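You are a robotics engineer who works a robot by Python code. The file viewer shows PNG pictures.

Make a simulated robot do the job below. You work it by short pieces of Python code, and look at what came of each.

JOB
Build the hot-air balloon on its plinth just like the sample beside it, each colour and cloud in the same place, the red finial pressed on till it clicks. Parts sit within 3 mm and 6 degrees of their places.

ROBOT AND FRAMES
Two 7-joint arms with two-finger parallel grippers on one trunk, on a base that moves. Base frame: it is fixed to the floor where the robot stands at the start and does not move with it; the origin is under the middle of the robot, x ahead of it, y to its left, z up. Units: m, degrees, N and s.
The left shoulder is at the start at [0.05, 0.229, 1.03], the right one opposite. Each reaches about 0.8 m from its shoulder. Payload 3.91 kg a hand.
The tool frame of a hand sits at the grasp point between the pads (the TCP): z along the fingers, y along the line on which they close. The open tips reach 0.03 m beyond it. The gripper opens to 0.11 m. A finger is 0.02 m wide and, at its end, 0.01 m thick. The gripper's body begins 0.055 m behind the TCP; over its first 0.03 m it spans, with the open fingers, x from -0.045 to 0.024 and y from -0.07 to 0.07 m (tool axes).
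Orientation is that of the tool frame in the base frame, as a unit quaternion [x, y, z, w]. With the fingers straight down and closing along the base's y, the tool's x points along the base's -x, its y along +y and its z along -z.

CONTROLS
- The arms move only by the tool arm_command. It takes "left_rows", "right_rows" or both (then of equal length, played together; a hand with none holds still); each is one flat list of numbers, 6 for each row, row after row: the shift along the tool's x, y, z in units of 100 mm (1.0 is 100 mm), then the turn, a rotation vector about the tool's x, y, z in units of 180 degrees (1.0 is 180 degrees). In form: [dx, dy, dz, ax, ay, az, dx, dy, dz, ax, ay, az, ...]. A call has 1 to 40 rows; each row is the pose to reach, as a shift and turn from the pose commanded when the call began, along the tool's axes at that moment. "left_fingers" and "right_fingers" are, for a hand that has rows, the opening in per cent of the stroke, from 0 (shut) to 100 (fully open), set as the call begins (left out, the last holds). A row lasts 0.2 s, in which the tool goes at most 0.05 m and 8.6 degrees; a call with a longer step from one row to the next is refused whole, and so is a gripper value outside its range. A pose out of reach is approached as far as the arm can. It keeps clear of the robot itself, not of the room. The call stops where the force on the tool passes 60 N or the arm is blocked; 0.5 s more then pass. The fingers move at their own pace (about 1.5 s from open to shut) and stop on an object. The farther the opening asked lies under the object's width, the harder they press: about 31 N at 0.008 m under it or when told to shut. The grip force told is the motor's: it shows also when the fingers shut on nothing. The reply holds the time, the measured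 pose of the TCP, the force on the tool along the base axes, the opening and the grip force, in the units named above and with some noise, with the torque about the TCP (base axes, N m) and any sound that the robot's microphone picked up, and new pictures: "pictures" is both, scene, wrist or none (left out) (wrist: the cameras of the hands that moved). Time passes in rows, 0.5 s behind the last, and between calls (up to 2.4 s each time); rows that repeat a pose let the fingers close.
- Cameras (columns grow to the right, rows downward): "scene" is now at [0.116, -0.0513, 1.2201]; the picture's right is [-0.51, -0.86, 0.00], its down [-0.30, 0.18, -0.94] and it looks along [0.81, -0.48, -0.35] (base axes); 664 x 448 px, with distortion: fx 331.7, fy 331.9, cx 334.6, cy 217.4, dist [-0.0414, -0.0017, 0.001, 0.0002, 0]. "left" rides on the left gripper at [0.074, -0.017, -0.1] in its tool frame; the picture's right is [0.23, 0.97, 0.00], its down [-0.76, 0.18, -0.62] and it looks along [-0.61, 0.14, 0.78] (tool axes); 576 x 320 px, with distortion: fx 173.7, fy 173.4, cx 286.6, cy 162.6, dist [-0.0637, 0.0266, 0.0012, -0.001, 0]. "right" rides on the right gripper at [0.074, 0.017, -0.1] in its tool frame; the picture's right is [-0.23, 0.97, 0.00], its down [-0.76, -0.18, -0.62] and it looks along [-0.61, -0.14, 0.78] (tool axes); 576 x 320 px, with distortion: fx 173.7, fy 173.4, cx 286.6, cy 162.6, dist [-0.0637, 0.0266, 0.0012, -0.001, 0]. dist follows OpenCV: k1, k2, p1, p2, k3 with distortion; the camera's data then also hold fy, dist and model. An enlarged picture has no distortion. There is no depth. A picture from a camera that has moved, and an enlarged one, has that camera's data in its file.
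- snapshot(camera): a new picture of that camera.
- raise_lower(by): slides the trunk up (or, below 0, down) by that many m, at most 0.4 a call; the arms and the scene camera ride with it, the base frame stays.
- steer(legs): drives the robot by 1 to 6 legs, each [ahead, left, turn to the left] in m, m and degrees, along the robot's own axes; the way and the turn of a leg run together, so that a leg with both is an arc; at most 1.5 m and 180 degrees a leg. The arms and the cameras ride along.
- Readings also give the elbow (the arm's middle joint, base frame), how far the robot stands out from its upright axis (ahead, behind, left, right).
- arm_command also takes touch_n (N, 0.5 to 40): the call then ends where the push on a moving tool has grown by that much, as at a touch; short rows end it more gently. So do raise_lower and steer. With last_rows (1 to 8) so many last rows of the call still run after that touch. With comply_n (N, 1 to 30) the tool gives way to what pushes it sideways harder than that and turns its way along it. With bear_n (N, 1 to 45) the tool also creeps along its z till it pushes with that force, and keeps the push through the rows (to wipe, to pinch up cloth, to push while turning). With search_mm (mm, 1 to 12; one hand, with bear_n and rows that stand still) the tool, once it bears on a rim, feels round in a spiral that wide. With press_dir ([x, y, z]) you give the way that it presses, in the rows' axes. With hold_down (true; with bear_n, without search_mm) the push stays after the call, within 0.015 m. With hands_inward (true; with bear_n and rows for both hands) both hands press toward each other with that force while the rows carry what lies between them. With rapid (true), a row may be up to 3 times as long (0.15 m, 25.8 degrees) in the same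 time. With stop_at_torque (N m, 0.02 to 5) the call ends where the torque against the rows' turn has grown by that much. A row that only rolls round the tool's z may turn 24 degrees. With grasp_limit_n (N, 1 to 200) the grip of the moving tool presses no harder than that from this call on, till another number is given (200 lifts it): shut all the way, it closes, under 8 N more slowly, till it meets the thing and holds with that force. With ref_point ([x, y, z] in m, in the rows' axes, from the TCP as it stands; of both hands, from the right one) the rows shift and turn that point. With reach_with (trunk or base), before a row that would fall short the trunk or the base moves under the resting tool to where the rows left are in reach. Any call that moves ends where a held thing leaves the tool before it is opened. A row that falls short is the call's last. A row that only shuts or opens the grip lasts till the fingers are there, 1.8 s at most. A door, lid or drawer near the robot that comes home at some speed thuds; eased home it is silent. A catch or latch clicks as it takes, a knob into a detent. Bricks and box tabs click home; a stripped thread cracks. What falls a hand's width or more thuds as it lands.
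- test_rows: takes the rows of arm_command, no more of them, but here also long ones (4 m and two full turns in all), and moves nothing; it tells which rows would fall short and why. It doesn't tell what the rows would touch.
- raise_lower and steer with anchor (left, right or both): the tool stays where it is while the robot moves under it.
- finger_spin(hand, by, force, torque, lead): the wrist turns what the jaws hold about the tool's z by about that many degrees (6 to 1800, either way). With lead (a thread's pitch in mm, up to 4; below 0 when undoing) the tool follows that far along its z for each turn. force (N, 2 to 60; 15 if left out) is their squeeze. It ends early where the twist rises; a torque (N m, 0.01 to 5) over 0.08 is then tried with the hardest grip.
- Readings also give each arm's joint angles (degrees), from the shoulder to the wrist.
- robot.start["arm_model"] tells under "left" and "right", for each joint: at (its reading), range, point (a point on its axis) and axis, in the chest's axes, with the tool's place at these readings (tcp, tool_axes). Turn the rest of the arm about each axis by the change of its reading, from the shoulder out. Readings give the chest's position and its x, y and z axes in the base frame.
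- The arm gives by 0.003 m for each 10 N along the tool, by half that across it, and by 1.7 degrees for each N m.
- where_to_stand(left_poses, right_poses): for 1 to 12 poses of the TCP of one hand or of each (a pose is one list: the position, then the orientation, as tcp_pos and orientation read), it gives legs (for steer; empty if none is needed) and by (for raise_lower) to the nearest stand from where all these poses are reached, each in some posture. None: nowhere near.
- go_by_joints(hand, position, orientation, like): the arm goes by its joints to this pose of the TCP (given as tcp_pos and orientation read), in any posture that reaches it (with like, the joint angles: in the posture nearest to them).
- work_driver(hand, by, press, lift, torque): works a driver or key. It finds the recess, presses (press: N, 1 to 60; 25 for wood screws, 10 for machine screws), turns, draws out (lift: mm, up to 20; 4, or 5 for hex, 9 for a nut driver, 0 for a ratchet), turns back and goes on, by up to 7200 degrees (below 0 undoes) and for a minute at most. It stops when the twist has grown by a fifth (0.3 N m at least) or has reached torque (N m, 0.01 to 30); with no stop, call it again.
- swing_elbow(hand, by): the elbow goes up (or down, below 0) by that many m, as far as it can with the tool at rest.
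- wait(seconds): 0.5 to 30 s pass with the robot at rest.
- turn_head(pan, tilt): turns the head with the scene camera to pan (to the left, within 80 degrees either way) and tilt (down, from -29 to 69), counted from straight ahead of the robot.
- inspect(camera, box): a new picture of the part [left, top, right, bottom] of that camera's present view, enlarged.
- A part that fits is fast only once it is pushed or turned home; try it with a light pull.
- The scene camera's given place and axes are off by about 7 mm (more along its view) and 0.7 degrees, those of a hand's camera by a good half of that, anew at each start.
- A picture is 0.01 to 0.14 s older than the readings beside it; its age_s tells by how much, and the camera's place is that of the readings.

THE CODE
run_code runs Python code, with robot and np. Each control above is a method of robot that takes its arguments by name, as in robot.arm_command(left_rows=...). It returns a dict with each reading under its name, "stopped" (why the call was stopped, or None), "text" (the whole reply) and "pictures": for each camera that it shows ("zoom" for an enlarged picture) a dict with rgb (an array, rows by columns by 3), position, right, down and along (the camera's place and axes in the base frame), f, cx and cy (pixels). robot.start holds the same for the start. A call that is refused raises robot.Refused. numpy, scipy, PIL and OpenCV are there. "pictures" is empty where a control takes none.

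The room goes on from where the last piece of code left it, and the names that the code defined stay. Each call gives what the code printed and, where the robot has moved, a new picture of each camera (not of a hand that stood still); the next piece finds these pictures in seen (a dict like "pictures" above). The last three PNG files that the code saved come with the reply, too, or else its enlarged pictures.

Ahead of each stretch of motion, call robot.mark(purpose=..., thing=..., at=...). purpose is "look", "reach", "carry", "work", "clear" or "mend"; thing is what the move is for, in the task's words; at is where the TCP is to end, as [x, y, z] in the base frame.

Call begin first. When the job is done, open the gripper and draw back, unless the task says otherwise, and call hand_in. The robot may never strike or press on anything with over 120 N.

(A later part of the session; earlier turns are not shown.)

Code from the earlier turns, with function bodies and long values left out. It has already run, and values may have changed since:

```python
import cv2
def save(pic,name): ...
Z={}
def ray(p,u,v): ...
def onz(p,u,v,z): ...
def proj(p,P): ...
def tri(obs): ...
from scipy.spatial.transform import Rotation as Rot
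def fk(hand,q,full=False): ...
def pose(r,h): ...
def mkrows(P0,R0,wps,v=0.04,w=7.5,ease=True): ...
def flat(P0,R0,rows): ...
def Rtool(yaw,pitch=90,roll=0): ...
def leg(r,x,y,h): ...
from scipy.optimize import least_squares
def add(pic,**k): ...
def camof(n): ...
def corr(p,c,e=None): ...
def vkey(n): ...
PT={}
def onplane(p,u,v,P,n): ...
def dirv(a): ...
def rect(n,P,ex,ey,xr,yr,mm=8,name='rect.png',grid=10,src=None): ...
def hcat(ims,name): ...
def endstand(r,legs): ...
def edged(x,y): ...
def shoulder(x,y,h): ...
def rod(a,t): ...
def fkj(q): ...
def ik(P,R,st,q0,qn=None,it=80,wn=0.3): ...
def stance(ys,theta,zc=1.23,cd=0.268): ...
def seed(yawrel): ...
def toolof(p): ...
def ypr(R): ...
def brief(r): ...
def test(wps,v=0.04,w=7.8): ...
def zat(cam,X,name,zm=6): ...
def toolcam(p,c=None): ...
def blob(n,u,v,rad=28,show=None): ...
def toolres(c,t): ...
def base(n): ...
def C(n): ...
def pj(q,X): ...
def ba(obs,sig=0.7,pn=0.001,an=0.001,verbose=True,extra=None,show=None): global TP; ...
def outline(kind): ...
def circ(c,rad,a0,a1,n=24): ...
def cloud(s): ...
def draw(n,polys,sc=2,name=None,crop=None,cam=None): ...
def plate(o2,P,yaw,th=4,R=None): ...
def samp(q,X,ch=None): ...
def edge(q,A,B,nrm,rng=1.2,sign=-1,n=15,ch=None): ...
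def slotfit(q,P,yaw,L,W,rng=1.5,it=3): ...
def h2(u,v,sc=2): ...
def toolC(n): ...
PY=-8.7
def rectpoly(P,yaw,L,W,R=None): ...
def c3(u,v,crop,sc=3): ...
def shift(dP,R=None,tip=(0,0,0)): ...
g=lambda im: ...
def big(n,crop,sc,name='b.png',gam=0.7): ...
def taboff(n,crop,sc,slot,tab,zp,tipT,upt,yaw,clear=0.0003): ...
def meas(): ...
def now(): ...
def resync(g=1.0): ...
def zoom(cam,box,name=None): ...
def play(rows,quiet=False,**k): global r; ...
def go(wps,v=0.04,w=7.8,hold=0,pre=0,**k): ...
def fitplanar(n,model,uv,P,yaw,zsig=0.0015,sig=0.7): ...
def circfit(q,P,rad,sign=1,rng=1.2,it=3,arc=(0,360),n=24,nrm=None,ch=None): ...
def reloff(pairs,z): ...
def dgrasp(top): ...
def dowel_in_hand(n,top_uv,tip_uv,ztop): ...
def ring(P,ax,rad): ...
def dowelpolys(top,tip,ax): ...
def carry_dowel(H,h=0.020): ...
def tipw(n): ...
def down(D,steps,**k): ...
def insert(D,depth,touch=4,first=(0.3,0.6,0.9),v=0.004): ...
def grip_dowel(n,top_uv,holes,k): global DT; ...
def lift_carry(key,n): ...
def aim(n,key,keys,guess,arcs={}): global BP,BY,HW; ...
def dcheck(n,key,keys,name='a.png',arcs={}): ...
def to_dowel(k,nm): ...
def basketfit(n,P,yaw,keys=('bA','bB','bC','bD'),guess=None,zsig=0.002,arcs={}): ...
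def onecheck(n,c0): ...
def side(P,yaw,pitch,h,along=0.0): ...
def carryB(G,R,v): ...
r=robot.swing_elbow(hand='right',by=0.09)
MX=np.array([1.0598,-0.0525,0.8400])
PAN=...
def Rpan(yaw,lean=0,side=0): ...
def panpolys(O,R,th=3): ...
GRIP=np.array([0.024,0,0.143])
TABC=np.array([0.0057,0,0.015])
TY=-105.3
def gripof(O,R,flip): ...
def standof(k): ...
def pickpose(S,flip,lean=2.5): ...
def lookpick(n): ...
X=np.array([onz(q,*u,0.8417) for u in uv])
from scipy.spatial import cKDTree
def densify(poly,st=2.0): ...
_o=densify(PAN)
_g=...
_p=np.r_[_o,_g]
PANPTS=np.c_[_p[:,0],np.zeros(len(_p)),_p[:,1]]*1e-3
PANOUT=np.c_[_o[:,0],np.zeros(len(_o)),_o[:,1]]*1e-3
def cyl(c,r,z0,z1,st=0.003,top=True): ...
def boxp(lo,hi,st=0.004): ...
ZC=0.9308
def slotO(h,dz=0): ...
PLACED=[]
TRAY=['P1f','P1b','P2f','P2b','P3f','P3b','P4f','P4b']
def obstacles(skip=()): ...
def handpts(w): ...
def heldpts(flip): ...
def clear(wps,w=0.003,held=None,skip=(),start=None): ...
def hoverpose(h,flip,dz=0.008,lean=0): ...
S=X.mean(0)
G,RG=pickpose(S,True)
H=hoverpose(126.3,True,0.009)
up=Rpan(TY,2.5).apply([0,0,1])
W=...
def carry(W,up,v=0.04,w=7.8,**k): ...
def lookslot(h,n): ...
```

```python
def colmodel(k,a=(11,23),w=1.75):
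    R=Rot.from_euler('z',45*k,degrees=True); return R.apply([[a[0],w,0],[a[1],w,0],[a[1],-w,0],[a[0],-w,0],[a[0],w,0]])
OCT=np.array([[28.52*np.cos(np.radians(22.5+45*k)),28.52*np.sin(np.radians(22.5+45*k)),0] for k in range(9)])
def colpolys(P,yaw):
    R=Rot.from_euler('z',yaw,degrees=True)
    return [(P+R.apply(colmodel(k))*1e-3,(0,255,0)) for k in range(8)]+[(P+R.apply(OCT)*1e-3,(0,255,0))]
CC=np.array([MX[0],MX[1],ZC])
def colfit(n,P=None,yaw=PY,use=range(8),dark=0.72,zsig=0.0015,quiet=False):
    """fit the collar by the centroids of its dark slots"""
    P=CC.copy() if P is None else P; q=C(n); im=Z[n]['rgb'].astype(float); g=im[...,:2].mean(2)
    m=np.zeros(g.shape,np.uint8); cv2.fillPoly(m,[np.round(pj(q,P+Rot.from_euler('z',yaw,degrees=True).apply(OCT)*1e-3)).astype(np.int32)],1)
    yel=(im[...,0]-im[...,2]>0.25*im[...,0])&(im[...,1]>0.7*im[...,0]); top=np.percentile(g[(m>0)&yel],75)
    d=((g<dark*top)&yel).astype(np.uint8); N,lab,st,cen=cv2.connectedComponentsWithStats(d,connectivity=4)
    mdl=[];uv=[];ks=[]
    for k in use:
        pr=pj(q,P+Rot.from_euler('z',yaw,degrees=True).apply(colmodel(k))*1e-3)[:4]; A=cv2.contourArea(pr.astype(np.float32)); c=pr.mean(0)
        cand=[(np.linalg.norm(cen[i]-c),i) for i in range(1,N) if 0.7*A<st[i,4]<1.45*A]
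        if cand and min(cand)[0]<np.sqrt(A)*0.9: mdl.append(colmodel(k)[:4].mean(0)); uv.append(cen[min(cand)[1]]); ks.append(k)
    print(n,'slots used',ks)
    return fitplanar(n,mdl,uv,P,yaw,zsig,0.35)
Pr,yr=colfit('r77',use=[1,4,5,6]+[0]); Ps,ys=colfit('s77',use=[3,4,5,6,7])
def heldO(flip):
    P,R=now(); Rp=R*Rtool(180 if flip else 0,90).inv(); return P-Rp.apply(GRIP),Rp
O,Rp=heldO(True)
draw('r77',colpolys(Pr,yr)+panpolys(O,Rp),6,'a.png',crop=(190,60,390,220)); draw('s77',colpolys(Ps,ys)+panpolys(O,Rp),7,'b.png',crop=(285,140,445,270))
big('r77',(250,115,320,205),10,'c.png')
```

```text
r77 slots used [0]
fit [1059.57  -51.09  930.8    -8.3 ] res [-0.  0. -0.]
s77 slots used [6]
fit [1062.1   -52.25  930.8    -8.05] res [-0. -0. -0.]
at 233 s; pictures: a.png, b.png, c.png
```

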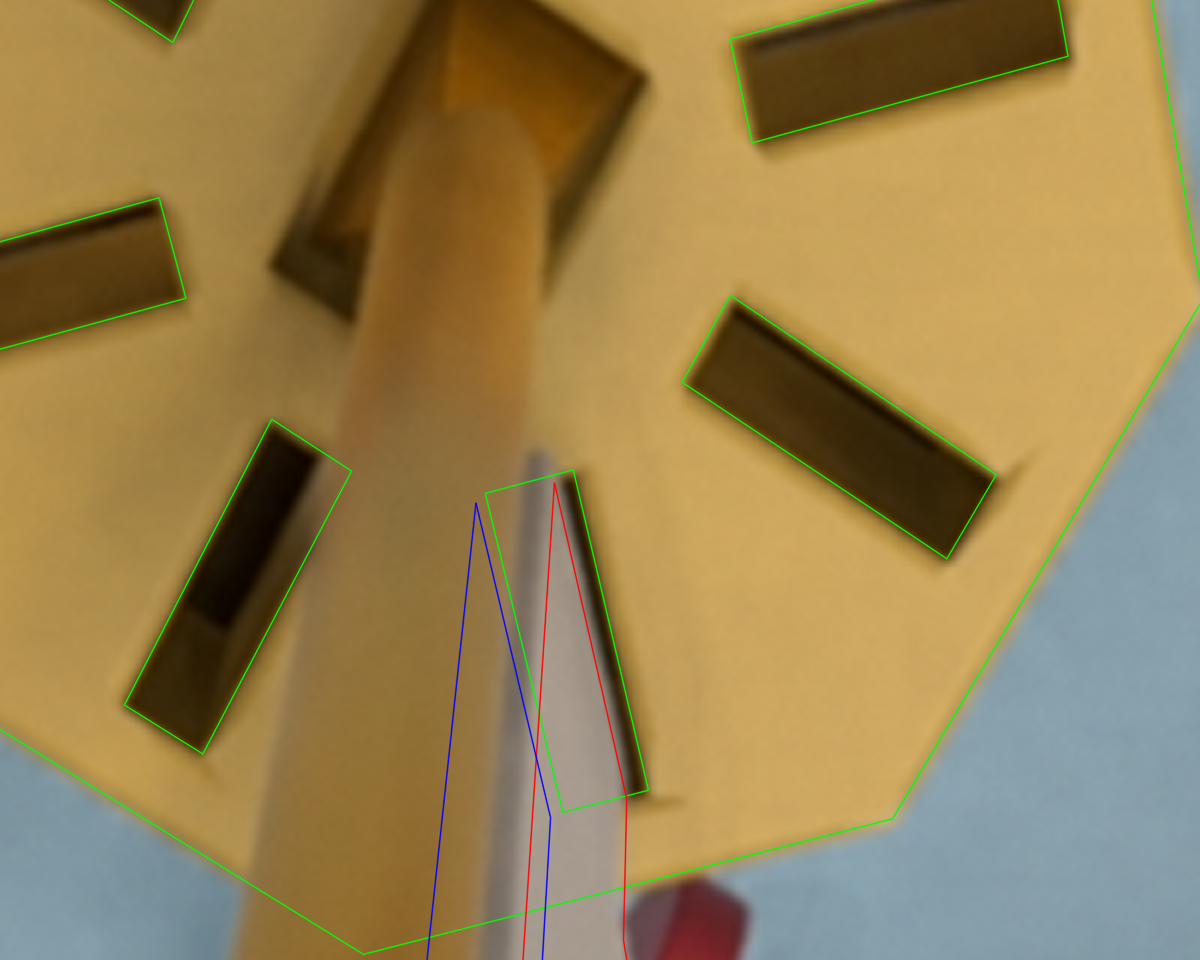

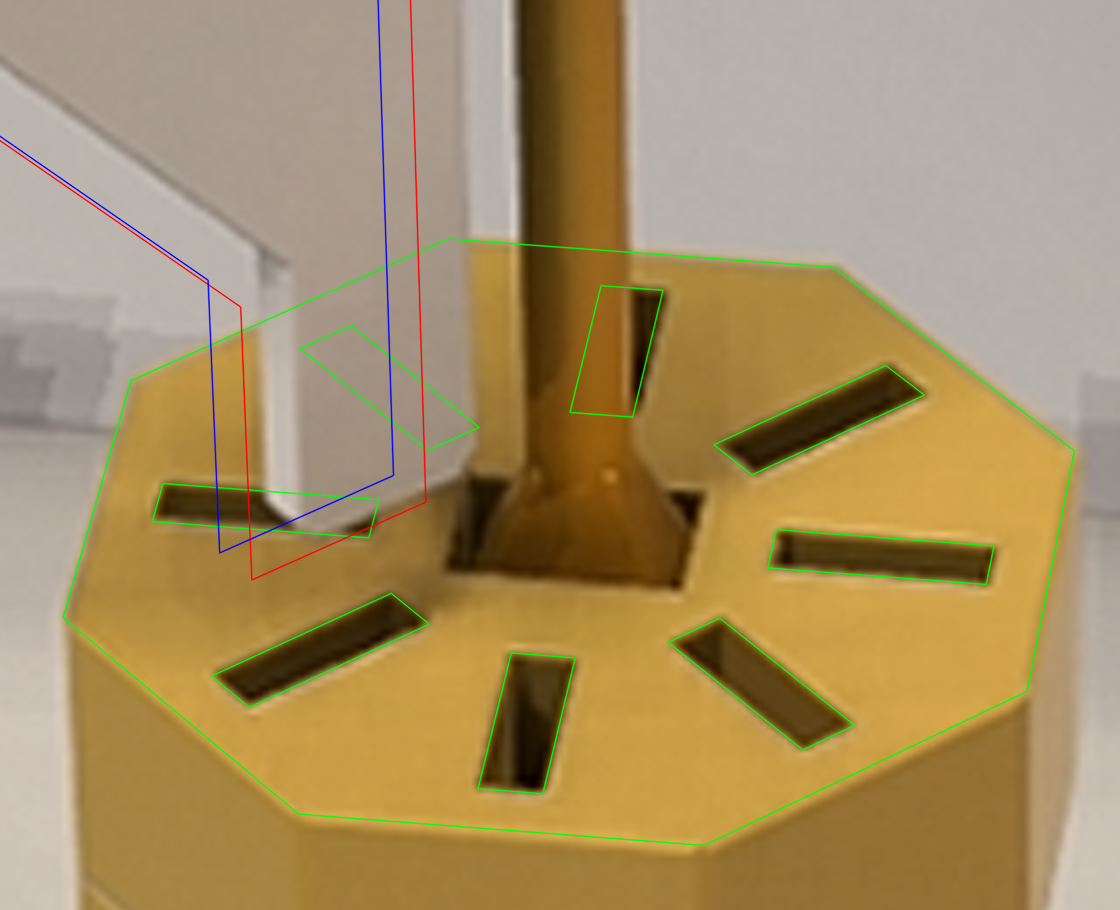

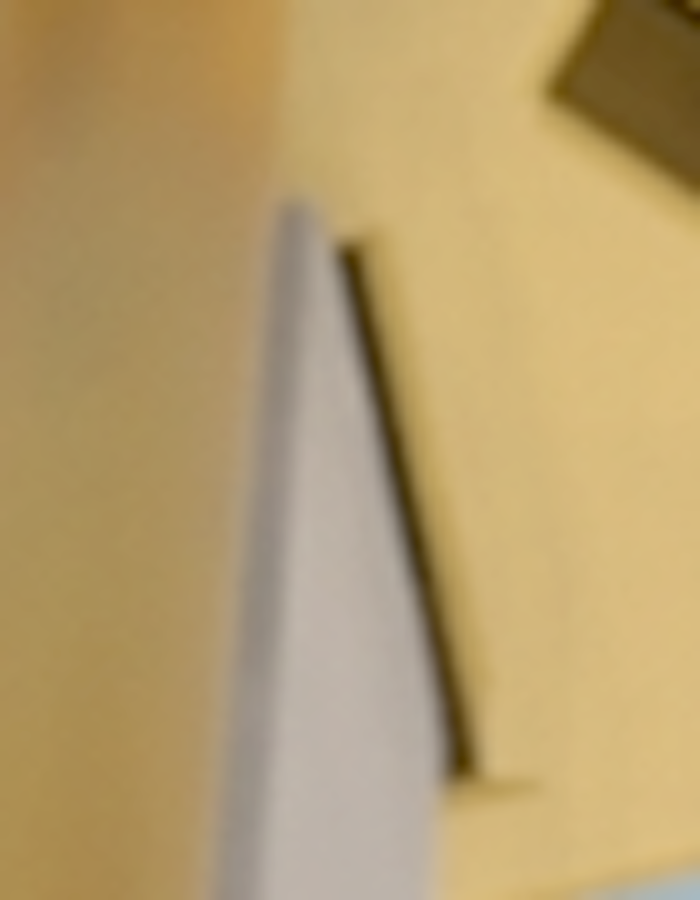

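```python
from scipy.ndimage import map_coordinates, gaussian_filter
from scipy.optimize import minimize
def colfit(n,use=range(8),P=None,yaw=-8.4,z=False,rng=4):
    P=CC.copy() if P is None else P; q=C(n); im=Z[n]['rgb'].astype(float); g=gaussian_filter(np.log(im[...,:2].mean(2)+8),0.8)
    ins=[];out=[]; e=0.5
    for t in np.linspace(12,22,8):
        for s in (1,-1): ins.append((t,s*(1.75-e),0)); out.append((t,s*(1.75+e),0))
    for y in np.linspace(-1,1,4):
        ins+=[(11+e,y,0),(23-e,y,0)]; out+=[(11-e,y,0),(23+e,y,0)]
    A=np.concatenate([Rot.from_euler('z',45*k,degrees=True).apply(ins) for k in use])*1e-3; B=np.concatenate([Rot.from_euler('z',45*k,degrees=True).apply(out) for k in use])*1e-3
    def f(x):
        R=Rot.from_euler('z',yaw+x[2],degrees=True); c=P+[x[0]*1e-3,x[1]*1e-3,0]
        a=pj(q,c+R.apply(A)); b=pj(q,c+R.apply(B))
        d=map_coordinates(g,a.T[::-1],order=1,mode='nearest')-map_coordinates(g,b.T[::-1],order=1,mode='nearest')
        return np.tanh(d/0.8).mean()
    x0=min(((f((a,b,0)),a,b) for a in np.arange(-rng,rng+.1,.5) for b in np.arange(-rng,rng+.1,.5)))
    s=minimize(f,[x0[1],x0[2],0],method='Nelder-Mead',options=dict(initial_simplex=np.array([x0[1],x0[2],0])+np.r_[np.zeros((1,3)),np.eye(3)*0.3],xatol=0.01,fatol=1e-5))
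    print(n,'collar d mm',s.x[:2].round(2),'yaw',round(yaw+s.x[2],2),'score',round(s.fun,2))
    return P+[s.x[0]*1e-3,s.x[1]*1e-3,0],yaw+s.x[2]
COL={}
COL['r77']=colfit('r77',[0,1,4,5,6,7]); COL['s77']=colfit('s77',[3,4,5,6,7])
CH=1.5
PANC=np.r_[[[0,CH],[CH,0],[11.4-CH,0],[11.4,CH]],PAN[2:-1],[[0,CH]]]
def panpolys(O,R,th=3): return [(O+R.apply(np.c_[PANC[:,0],np.full(len(PANC),s*th/2),PANC[:,1]]*1e-3),c) for s,c in ((1,(255,0,0)),(-1,(0,0,255)))]
def tabfit(obs,Rp,h,zprior=None,zs=1.5):
    """obs: (pic,(x,y,z) mm in the panel frame,uv). returns O relative to the collar's centre"""
    def f(D):
        e=[(pj(C(n),COL[n][0]+D+Rp.apply(np.array(m)*1e-3))[0]-uv)/(1.0 if n[0]=='r' else 0.7) for n,m,uv in obs]
        if zprior is not None: e.append([(D[2]*1000-zprior)/zs])
        return np.concatenate(e)
    s=least_squares(f,0.0113*dirv(h)+[0,0,0.008],x_scale=1e-3); D=s.x
    cy=np.mean([COL[n][1] for n in {o[0] for o in obs}]); hh=h+(cy-PY)
    mid=D+Rp.apply([0.0057,0,0]); e=mid-0.017*dirv(hh)
    print('tab centre off: radial',round(e@dirv(hh)*1000,2),'left',round(e@dirv(hh+90)*1000,2),'height',round(e[2]*1000,2),'res',s.fun.round(1))
    return D,-e
cs=(285,140); cr=(190,60)
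obs=[('s77',(11.4,1.5,18),c3(291,263,cs,7)),('s77',(11.4,1.5,1.5),c3(298,514,cs,7)),('s77',(9.9,1.5,0),c3(318,531,cs,7)),('s77',(1.5,1.5,0),c3(456,474,cs,7)),('s77',(0,1.5,1.5),c3(472,447,cs,7)),
('r77',(0,1.5,1.5),c3(547,449,cr,6)),('r77',(11.4,1.5,1.5),c3(627,790,cr,6))]
D,mv=tabfit(obs,Rp,126.3)
draw('r77',colpolys(*COL['r77'])+panpolys(COL['r77'][0]+D,Rp),6,'a.png',crop=(190,60,390,220)); draw('s77',colpolys(*COL['s77'])+panpolys(COL['s77'][0]+D,Rp),7,'b.png',crop=(285,140,445,270))
print(mv*1000)
```

```text
r77 collar d mm [-0.36  1.39] yaw -8.61 score -0.75
s77 collar d mm [2.32 0.1 ] yaw -8.43 score -0.67
tab centre off: radial -3.28 left 0.29 height 9.51 res [-0.6  0.8 -0.1  0.7  0.7 -0.3 -1.4 -0.3 -0.2 -1.4  0.9  1.2 -0.2 -2.4]
[-1.72027114  2.80880058 -9.51068607]
at 233 s; pictures: a.png, b.png
```

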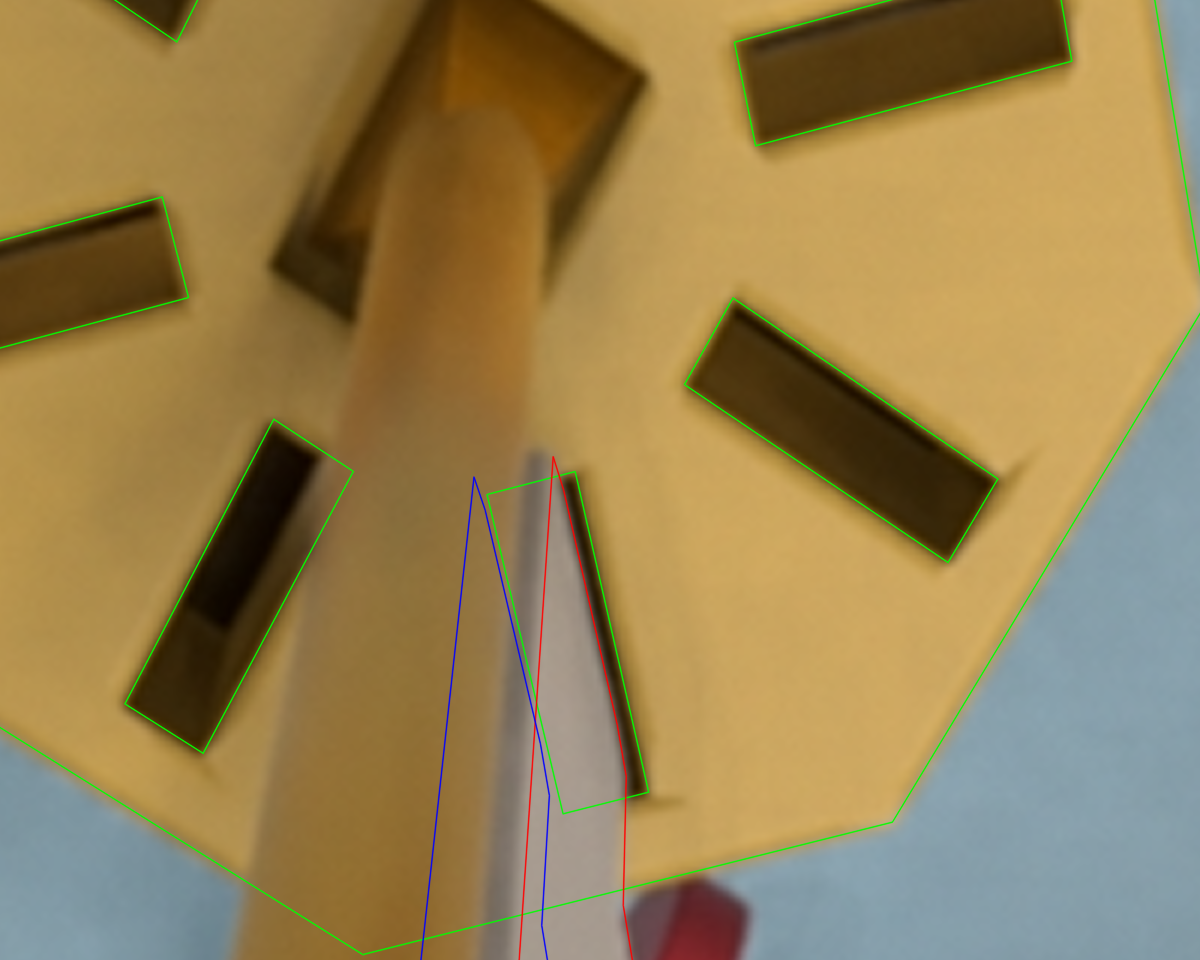

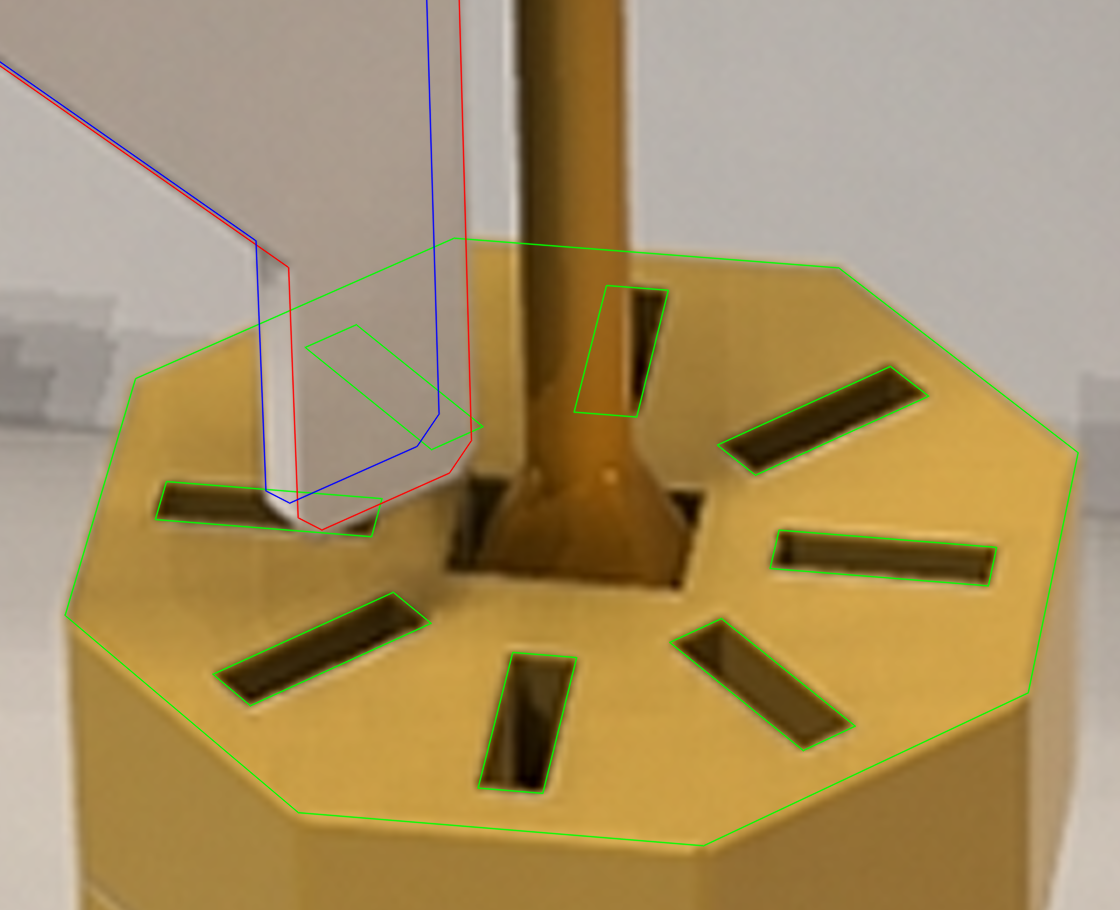

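```python
down([mv[0],mv[1],-0.007],(0.35,0.7,0.92,1),pictures='none')
def look2(h,n,ur,us,flip):
    global Rp,O
    lookslot(h,n); COL['r'+n]=colfit('r'+n,ur); COL['s'+n]=colfit('s'+n,us); O,Rp=heldO(flip)
def show2(n,D,cr=(190,60),cs=(285,140),ov=True):
    f=lambda m: (colpolys(*COL[m])+panpolys(COL[m][0]+D,Rp)) if ov else []
    draw('r'+n,f('r'+n),6,'a.png',crop=(cr[0],cr[1],cr[0]+200,cr[1]+160)); draw('s'+n,f('s'+n),7,'b.png',crop=(cs[0],cs[1],cs[0]+160,cs[1]+130))
look2(126.3,'78',[0,1,4,5,6,7],[3,4,5,6,7],True)
D1=D+[mv[0],mv[1],-0.007]; show2('78',D1,cs=(275,160))
```

```text
t 234.4 tcp [ 1.0382 -0.022   1.0748] ypr [-53.75  89.95  -0.15] F [-0.9, 0.0, 0.3] M [0.01, 0.03, -0.01] w 0.0026 gf 18.9 
   q [95.0, 48.6, -91.6, 61.1, -88.2, 93.4, 106.9] elbow [0.8445, -0.2504, 1.2492] chest [0.3462, -0.0848, 1.229] stop None
   meas-target mm [ 0.4 -0.5 -1.4] ypr [-53.77  89.88  -0.12]
r78 collar d mm [0.26 1.55] yaw -8.55 score -0.7
s78 collar d mm [2.34 0.04] yaw -8.27 score -0.63
at 234 s; pictures: scene, right, a.png, b.png
```

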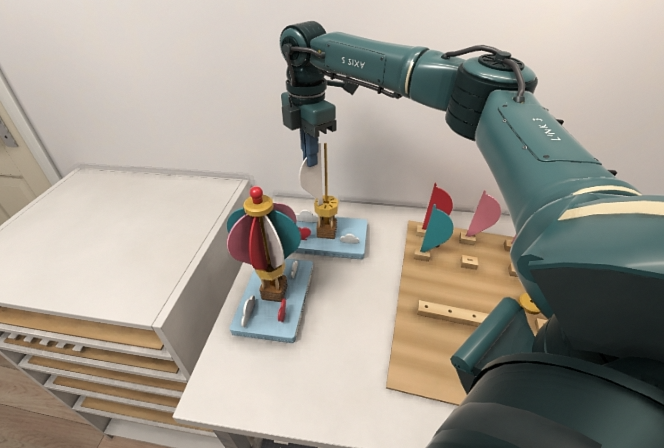

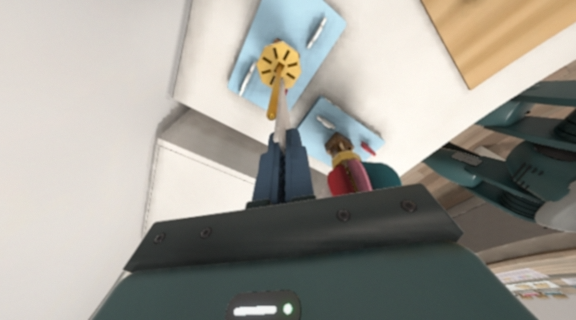

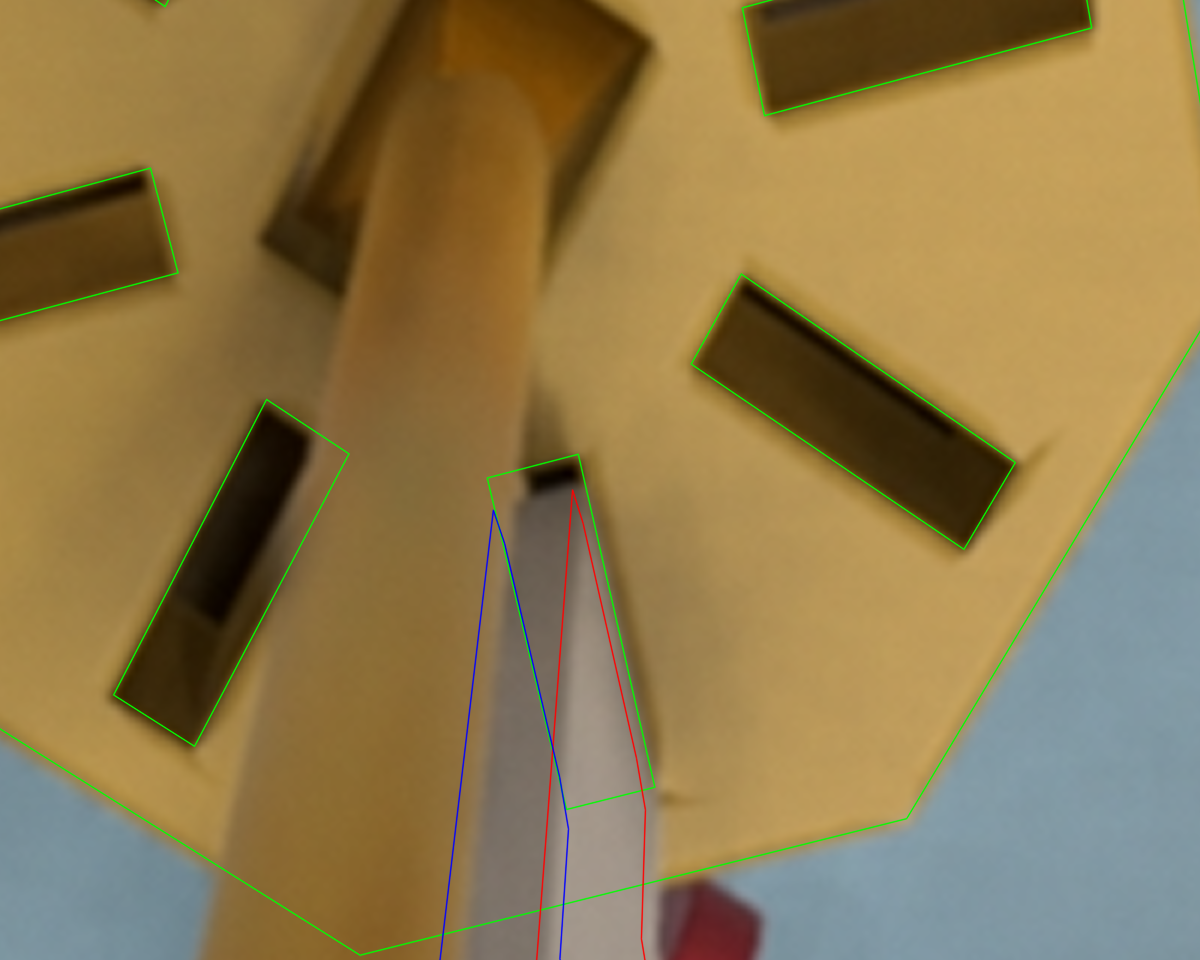

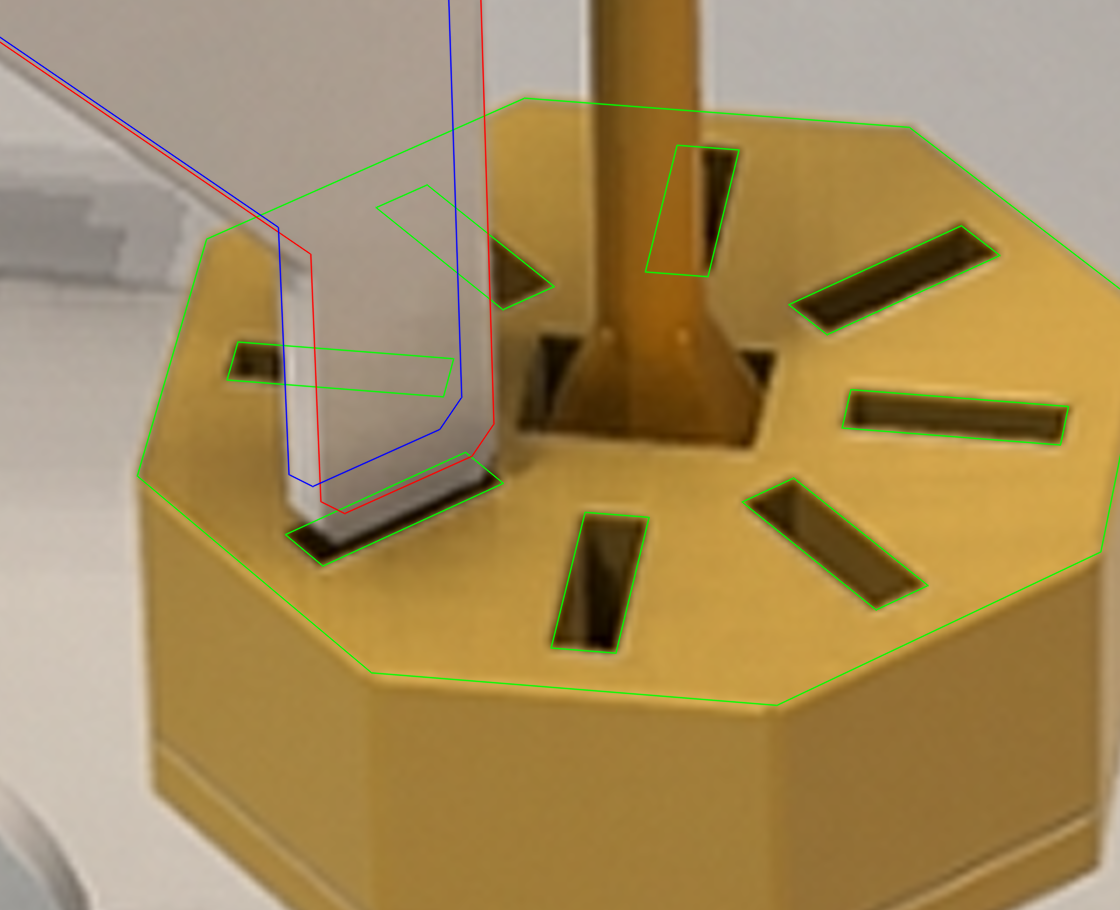

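```python
obs=[('s78',(11.4,1.5,18),c3(308,275,(275,160),7)),('s78',(11.4,1.5,1.5),c3(318,527,(275,160),7)),('s78',(0,1.5,1.5),c3(496,452,(275,160),7)),
('r78',(0,1.5,1.5),c3(583,486,cr,6)),('r78',(11.4,1.5,1.5),c3(660,800,cr,6))]
D,mv=tabfit(obs,Rp,126.3)
robot.mark(purpose='carry',thing='white panel',at=(now()[0]+mv-[0,0,0.018]).tolist())
def push(lat,depth,touch=6,**k):
    P0,R0=now(); lat=np.array([lat[0],lat[1],0]); zs=[0.0008,0.0022,0.004]
    while zs[-1]<depth: zs.append(min(zs[-1]+0.004,depth))
    rows=[(P0+lat*min(1,0.6+0.4*i)-[0,0,z],R0) for i,z in enumerate(zs)]; z0=meas()[0]
    play(rows,touch_n=touch,pictures='none',**k); print('   went',((meas()[0]-z0)*1000).round(1))
push(mv*0.7,0.023)
lookslot(126.3,'79'); big('s79',(182,112,482,336),4,'b.png')
```

```text
tab centre off: radial 0.26 left 0.34 height 1.14 res [ 0.6  1.   0.7 -0.1 -0.4 -0.7  0.2 -0.  -0.6  0.7]
t 235.9 tcp [ 1.0379 -0.0215  1.0739] ypr [-53.59  89.85  -0.21] F [-0.7, -1.2, 1.3] M [-0.01, -0.04, -0.01] w 0.0026 gf 19.5 
   q [94.8, 48.6, -91.6, 61.2, -88.3, 93.3, 106.9] elbow [0.8464, -0.2456, 1.246] chest [0.346, -0.0848, 1.229] stop stopped in row 5 (right hand): the force on the tool changed by as much as was asked; the commanded pose now lies on the row's line, as far along as the tool got
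   > stopped in row 5 (right hand): the force on the tool changed by as much as was asked; the commanded pose now lies on the row's line, as far along as the tool got
   meas-target mm [-0.9 -0.2 21. ] ypr [-53.7   89.88  -0.15]
   went [-1.   0.3 -0.7]
at 236 s; pictures: scene, b.png
```

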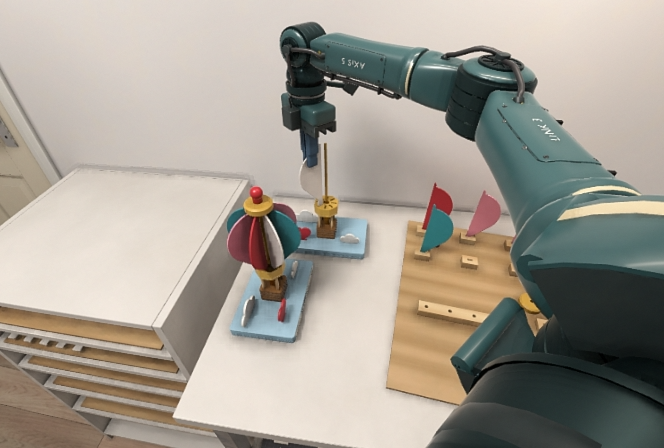

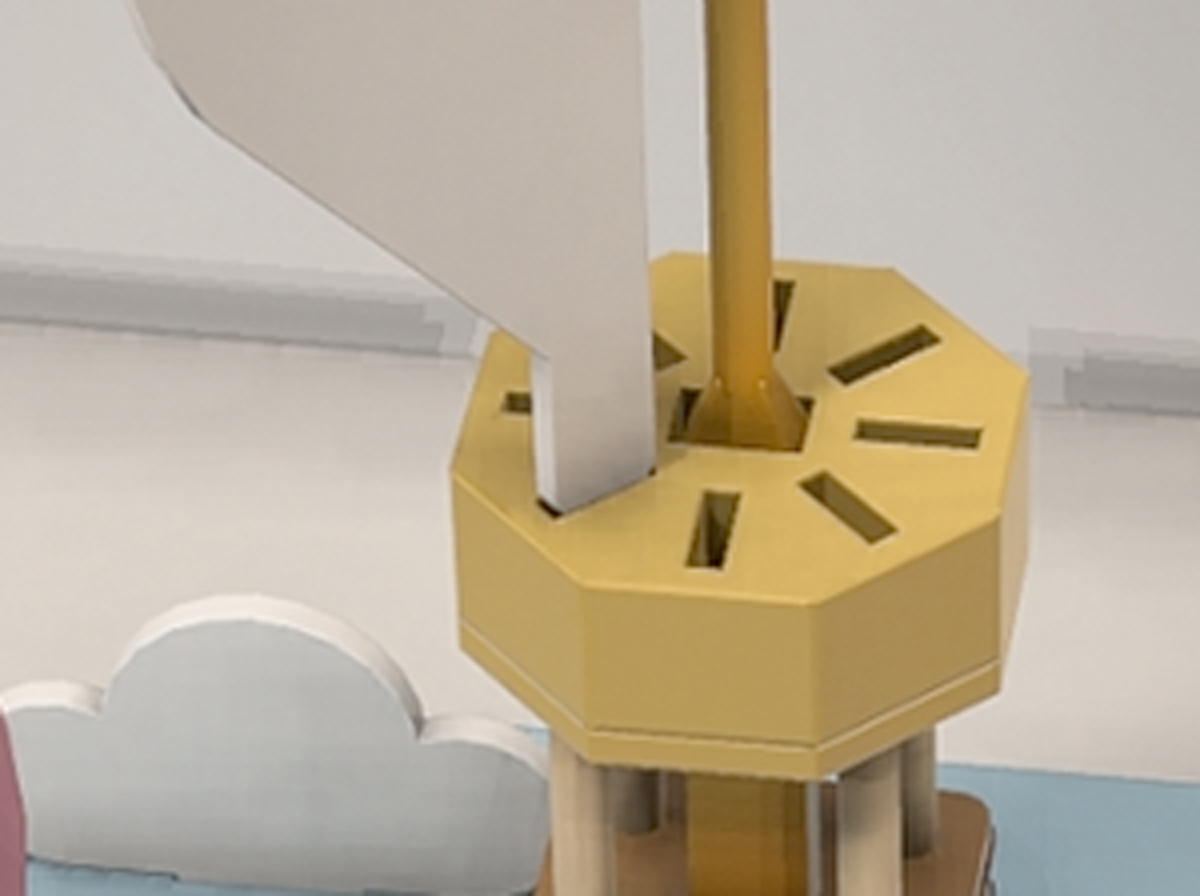

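```python
look2(126.3,'79',[0,1,4,5,6,7],[4,5,6,7],True)
show2('79',np.r_[(0.0113*dirv(126.5))[:2],0],cs=(275,160))
```

```text
r79 collar d mm [-0.63  1.11] yaw -8.75 score -0.73
s79 collar d mm [1.73 0.08] yaw -8.52 score -0.66
at 236 s; pictures: a.png, b.png
```

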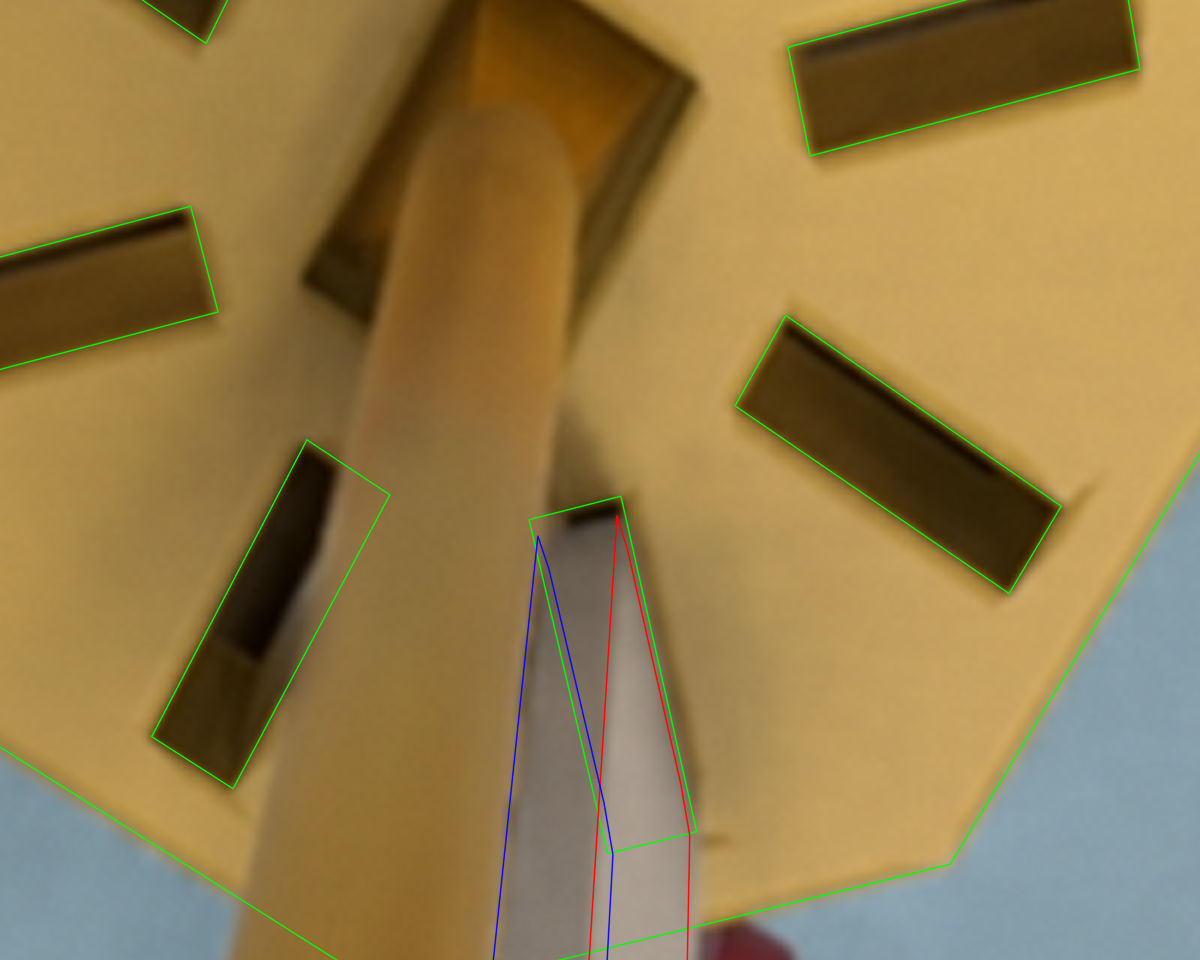

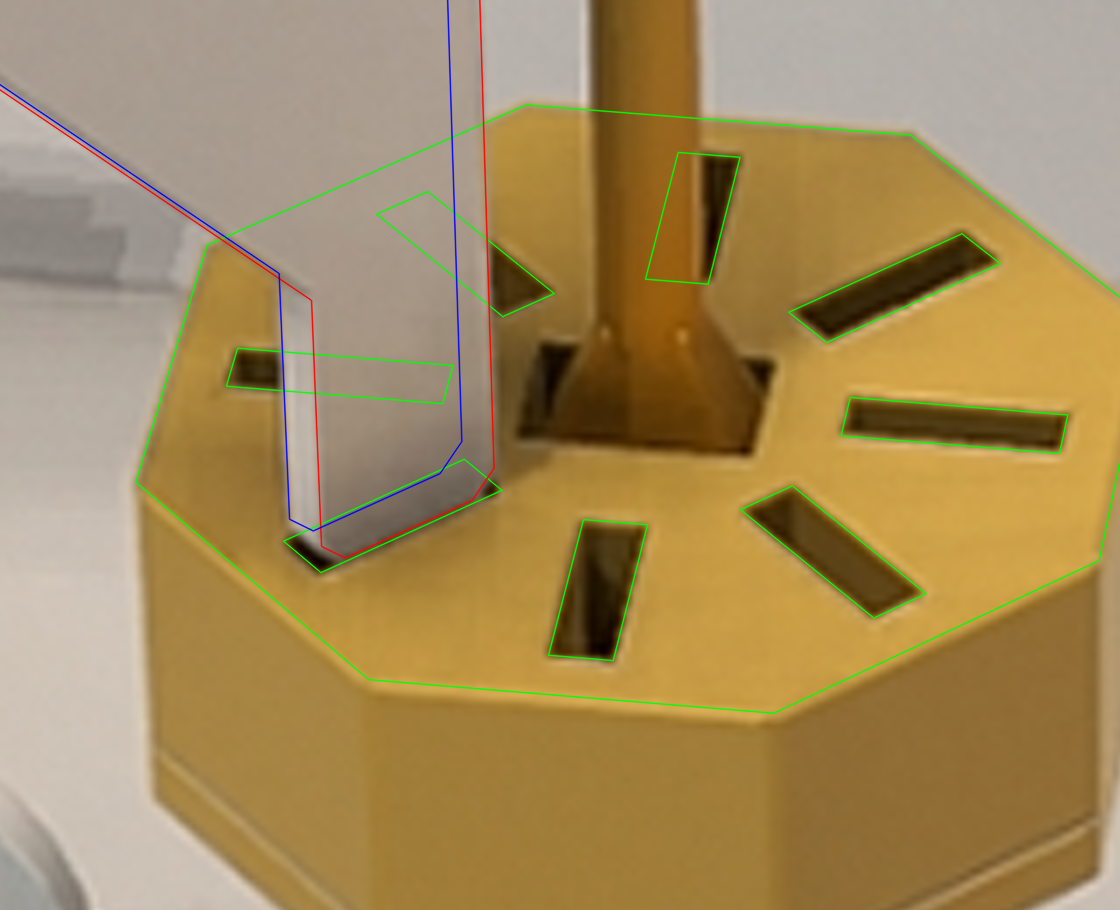

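```python
def slidein(dirn,dist,pre,back,depth,touch=7,lat0=(0,0,0),n=4,**k):
    """bear lightly (pre m), slide dist along dirn, then go down (coming back a little)"""
    P0,R0=now(); d=dirv(dirn); lat0=np.array([lat0[0],lat0[1],0]); rows=[]
    for i in range(1,n+1): rows.append((P0+lat0*min(1,i/2)+d*dist*i/n-[0,0,pre*min(1,0.5+0.5*i/n)],R0))
    z=pre; i=0
    while z<depth:
        i+=1; z=min(depth,z+(0.001 if i==1 else 0.002 if i==2 else 0.004)); rows.append((P0+lat0+d*(dist-back*min(1,max(0,i-1)/2))-[0,0,z],R0))
    z0=meas()[0]; play(rows,touch_n=touch,pictures='none',**k); print('   went',((meas()[0]-z0)*1000).round(1))
slidein(36.3,0.0024,0.0008,0.001,0.022)
lookslot(126.3,'80'); big('s80',(182,112,482,336),4,'b.png')
```

```text
t 238.9 tcp [ 1.0378 -0.0205  1.0568] ypr [-53.59  89.74  -0.26] F [0.3, 0.4, 1.8] M [-0.06, -0.03, 0.0] w 0.0026 gf 18.8 
   q [92.9, 48.6, -91.7, 61.4, -88.7, 91.2, 107.1] elbow [0.8427, -0.2489, 1.2389] chest [0.3459, -0.0849, 1.229] stop stopped in row 11 (right hand): the force on the tool changed by as much as was asked; the commanded pose now lies on the row's line, as far along as the tool got
   > stopped in row 11 (right hand): the force on the tool changed by as much as was asked; the commanded pose now lies on the row's line, as far along as the tool got
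   meas-target mm [-0.5  0.2  4.6] ypr [-53.77  89.75  -0.15]
   went [  0.7   1.  -17.4]
at 239 s; pictures: scene, right, b.png
```

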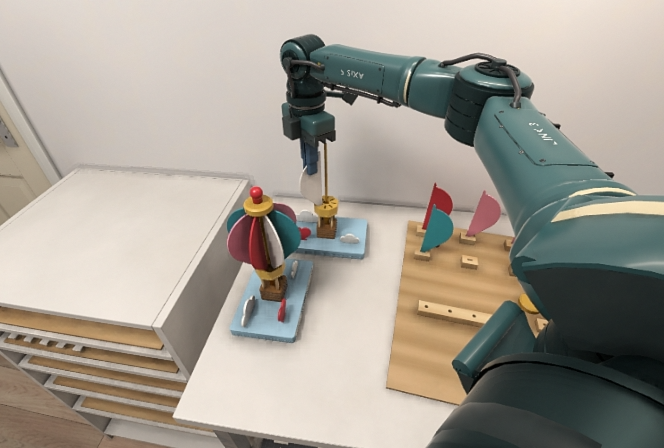

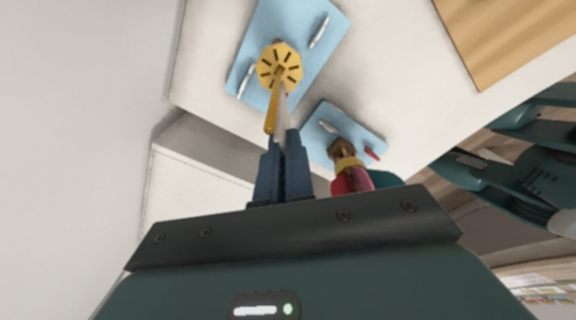

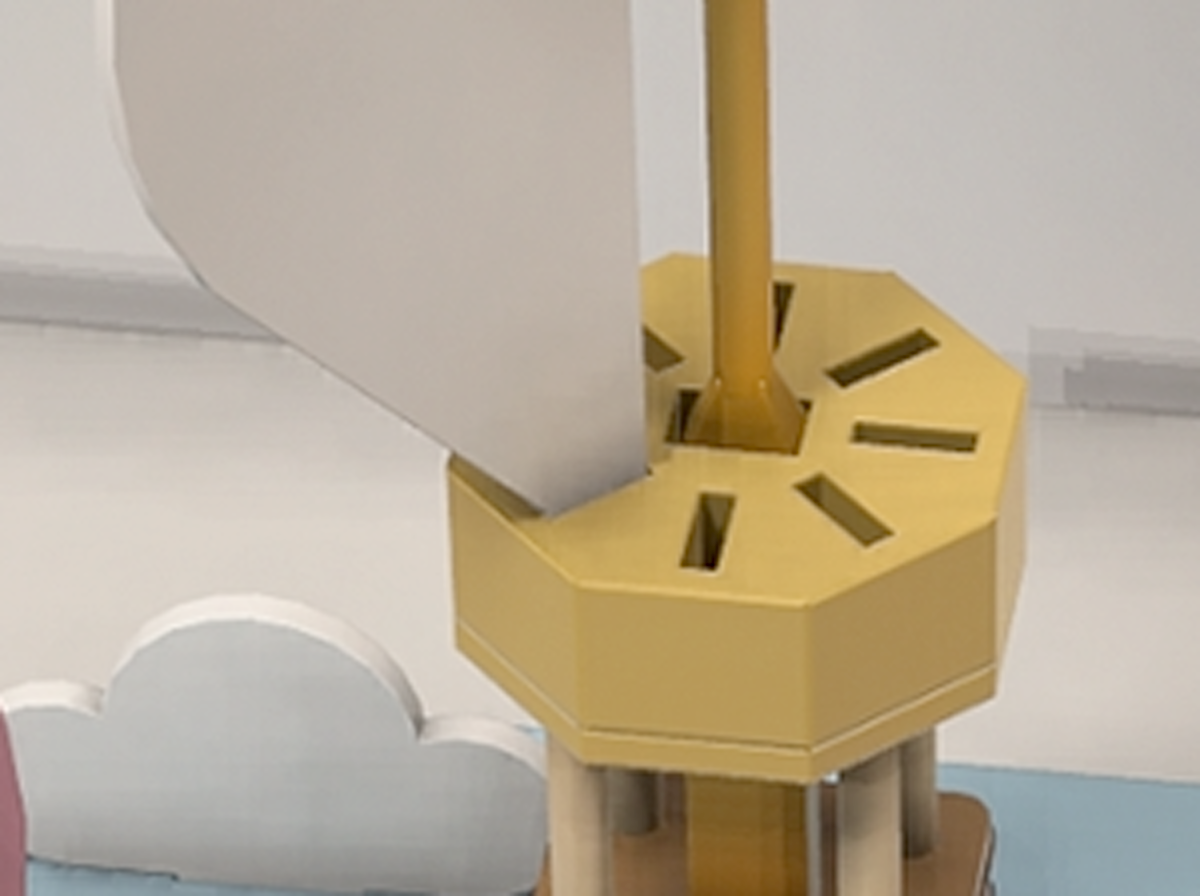

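```python
TRAY.remove('P2f'); PLACED.append(126.3)
cur='P1f'; flip=True; S=standof(cur)+[0,-0.001,0]; G,RG=pickpose(S,flip); print(G)
P0,R0=now()
W=[(P0+[0,0,0.045],R0),(P0+[-0.008,-0.012,0.066],Rtool(-48,90)),(np.array([1.0,-0.11,1.11]),Rtool(-10,90)),(np.array([0.984,-0.24,1.06]),Rtool(50,88.5)),(G+0.06*up+[0,0.004,0],Rtool(72,87.5)),(G+0.04*up,RG)]
clear(W,w=0.02); test(W)
```

```text
[ 0.98372861 -0.29590264  0.96877994]
clear mm: {'hand-mast': (np.float64(19.5), 0.2), 'hand-slot126': (np.float64(8.7), 0.0), 'hand-P1f': (np.float64(14.5), 0.98)}
20 every row is in reach
at 239 s; pictures: scene
```

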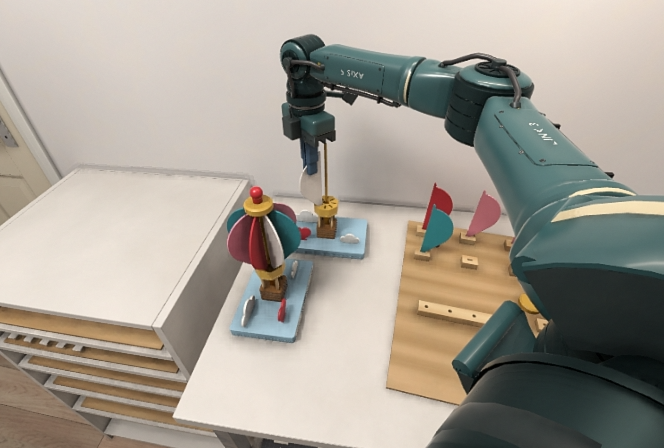

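```python
robot.mark(purpose='clear',thing='white panel',at=W[0][0].tolist())
go(W[:1],v=0.022,pre=2,right_fingers=18,pictures='none')
robot.mark(purpose='reach',thing='teal panel',at=G.tolist())
go(W[1:],pictures='none')
def standfit(n,S,rng=5):
    """stand top (34 x 24) by its edges"""
    q=C(n); g=gaussian_filter(np.log(Z[n]['rgb'].astype(float).mean(2)+8),0.8); e=0.6; A=[];B=[]
    for t in np.linspace(-15,15,16):
        for s in (1,-1): A.append((t,s*(11.9-e),0)); B.append((t,s*(11.9+e),0))
    for t in np.r_[np.linspace(-10,-4,6),np.linspace(4,10,6)]:
        for s in (1,-1): A.append((s*(16.9-e),t,0)); B.append((s*(16.9+e),t,0))
    A=np.array(A)*1e-3; B=np.array(B)*1e-3
    def f(x):
        R=Rot.from_euler('z',TY+x[2],degrees=True); c=S+[x[0]*1e-3,x[1]*1e-3,0]
        d=map_coordinates(g,pj(q,c+R.apply(A)).T[::-1],order=1,mode='nearest')-map_coordinates(g,pj(q,c+R.apply(B)).T[::-1],order=1,mode='nearest')
        return -np.tanh(d/0.15).mean()
    x0=min(((f((a,b,0)),a,b) for a in np.arange(-rng,rng+.1,.5) for b in np.arange(-rng,rng+.1,.5)))
    s=minimize(f,[x0[1],x0[2],0],method='Nelder-Mead',options=dict(initial_simplex=np.array([x0[1],x0[2],0])+np.r_[np.zeros((1,3)),np.eye(3)*0.3],xatol=0.01,fatol=1e-5))
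    print('stand d',s.x.round(2),round(s.fun,2)); c=S+[s.x[0]*1e-3,s.x[1]*1e-3,0]
    st=[c+Rot.from_euler('z',TY+s.x[2],degrees=True).apply([a*1e-3,b*1e-3,0]) for a,b in [(16.9,11.9),(16.9,-11.9),(-16.9,-11.9),(-16.9,11.9),(16.9,11.9)]]
    Rp=Rpan(TY,2.5); draw(n,panpolys(c-Rp.apply(TABC),Rp)+[(st,(0,255,0))],2,'a.png')
    return c
zat('right',S+[0,0,0.07],'r81',3.5); S1=standfit('r81',S)
p=zat('scene',MX+[0,0,0.16],'s81',3.5); big('s81',(150,0,520,448),2,'b.png')
```

```text
t 240.9 tcp [ 1.04   -0.0213  1.1021] ypr [-53.59  89.85  -0.21] F [-0.3, -0.7, -0.6] M [0.01, 0.0, 0.02] w 0.0192 gf 0.0 
   q [97.3, 47.6, -90.5, 59.4, -88.4, 96.6, 106.1] elbow [0.8418, -0.2448, 1.257] chest [0.3462, -0.0847, 1.229] stop None
   meas-target mm [ 2.1 -0.4  1. ] ypr [-53.74  89.83  -0.19]
t 245.2 tcp [ 0.984  -0.2972  1.0085] ypr [74.81 87.29 -0.53] F [0.5, 0.1, 0.7] M [-0.02, 0.0, -0.02] w 0.0192 gf 0.1 
   q [85.4, 94.8, -91.3, 90.4, -87.6, 82.3, -38.9] elbow [0.729, -0.4649, 1.2292] chest [0.3462, -0.0847, 1.229] stop None
   meas-target mm [ 0.7  0.2 -0.5] ypr [74.68 87.28 -0.46]
stand d [-2.17  2.11 -0.89] -0.85
at 245 s; pictures: scene, right, a.png, b.png
```

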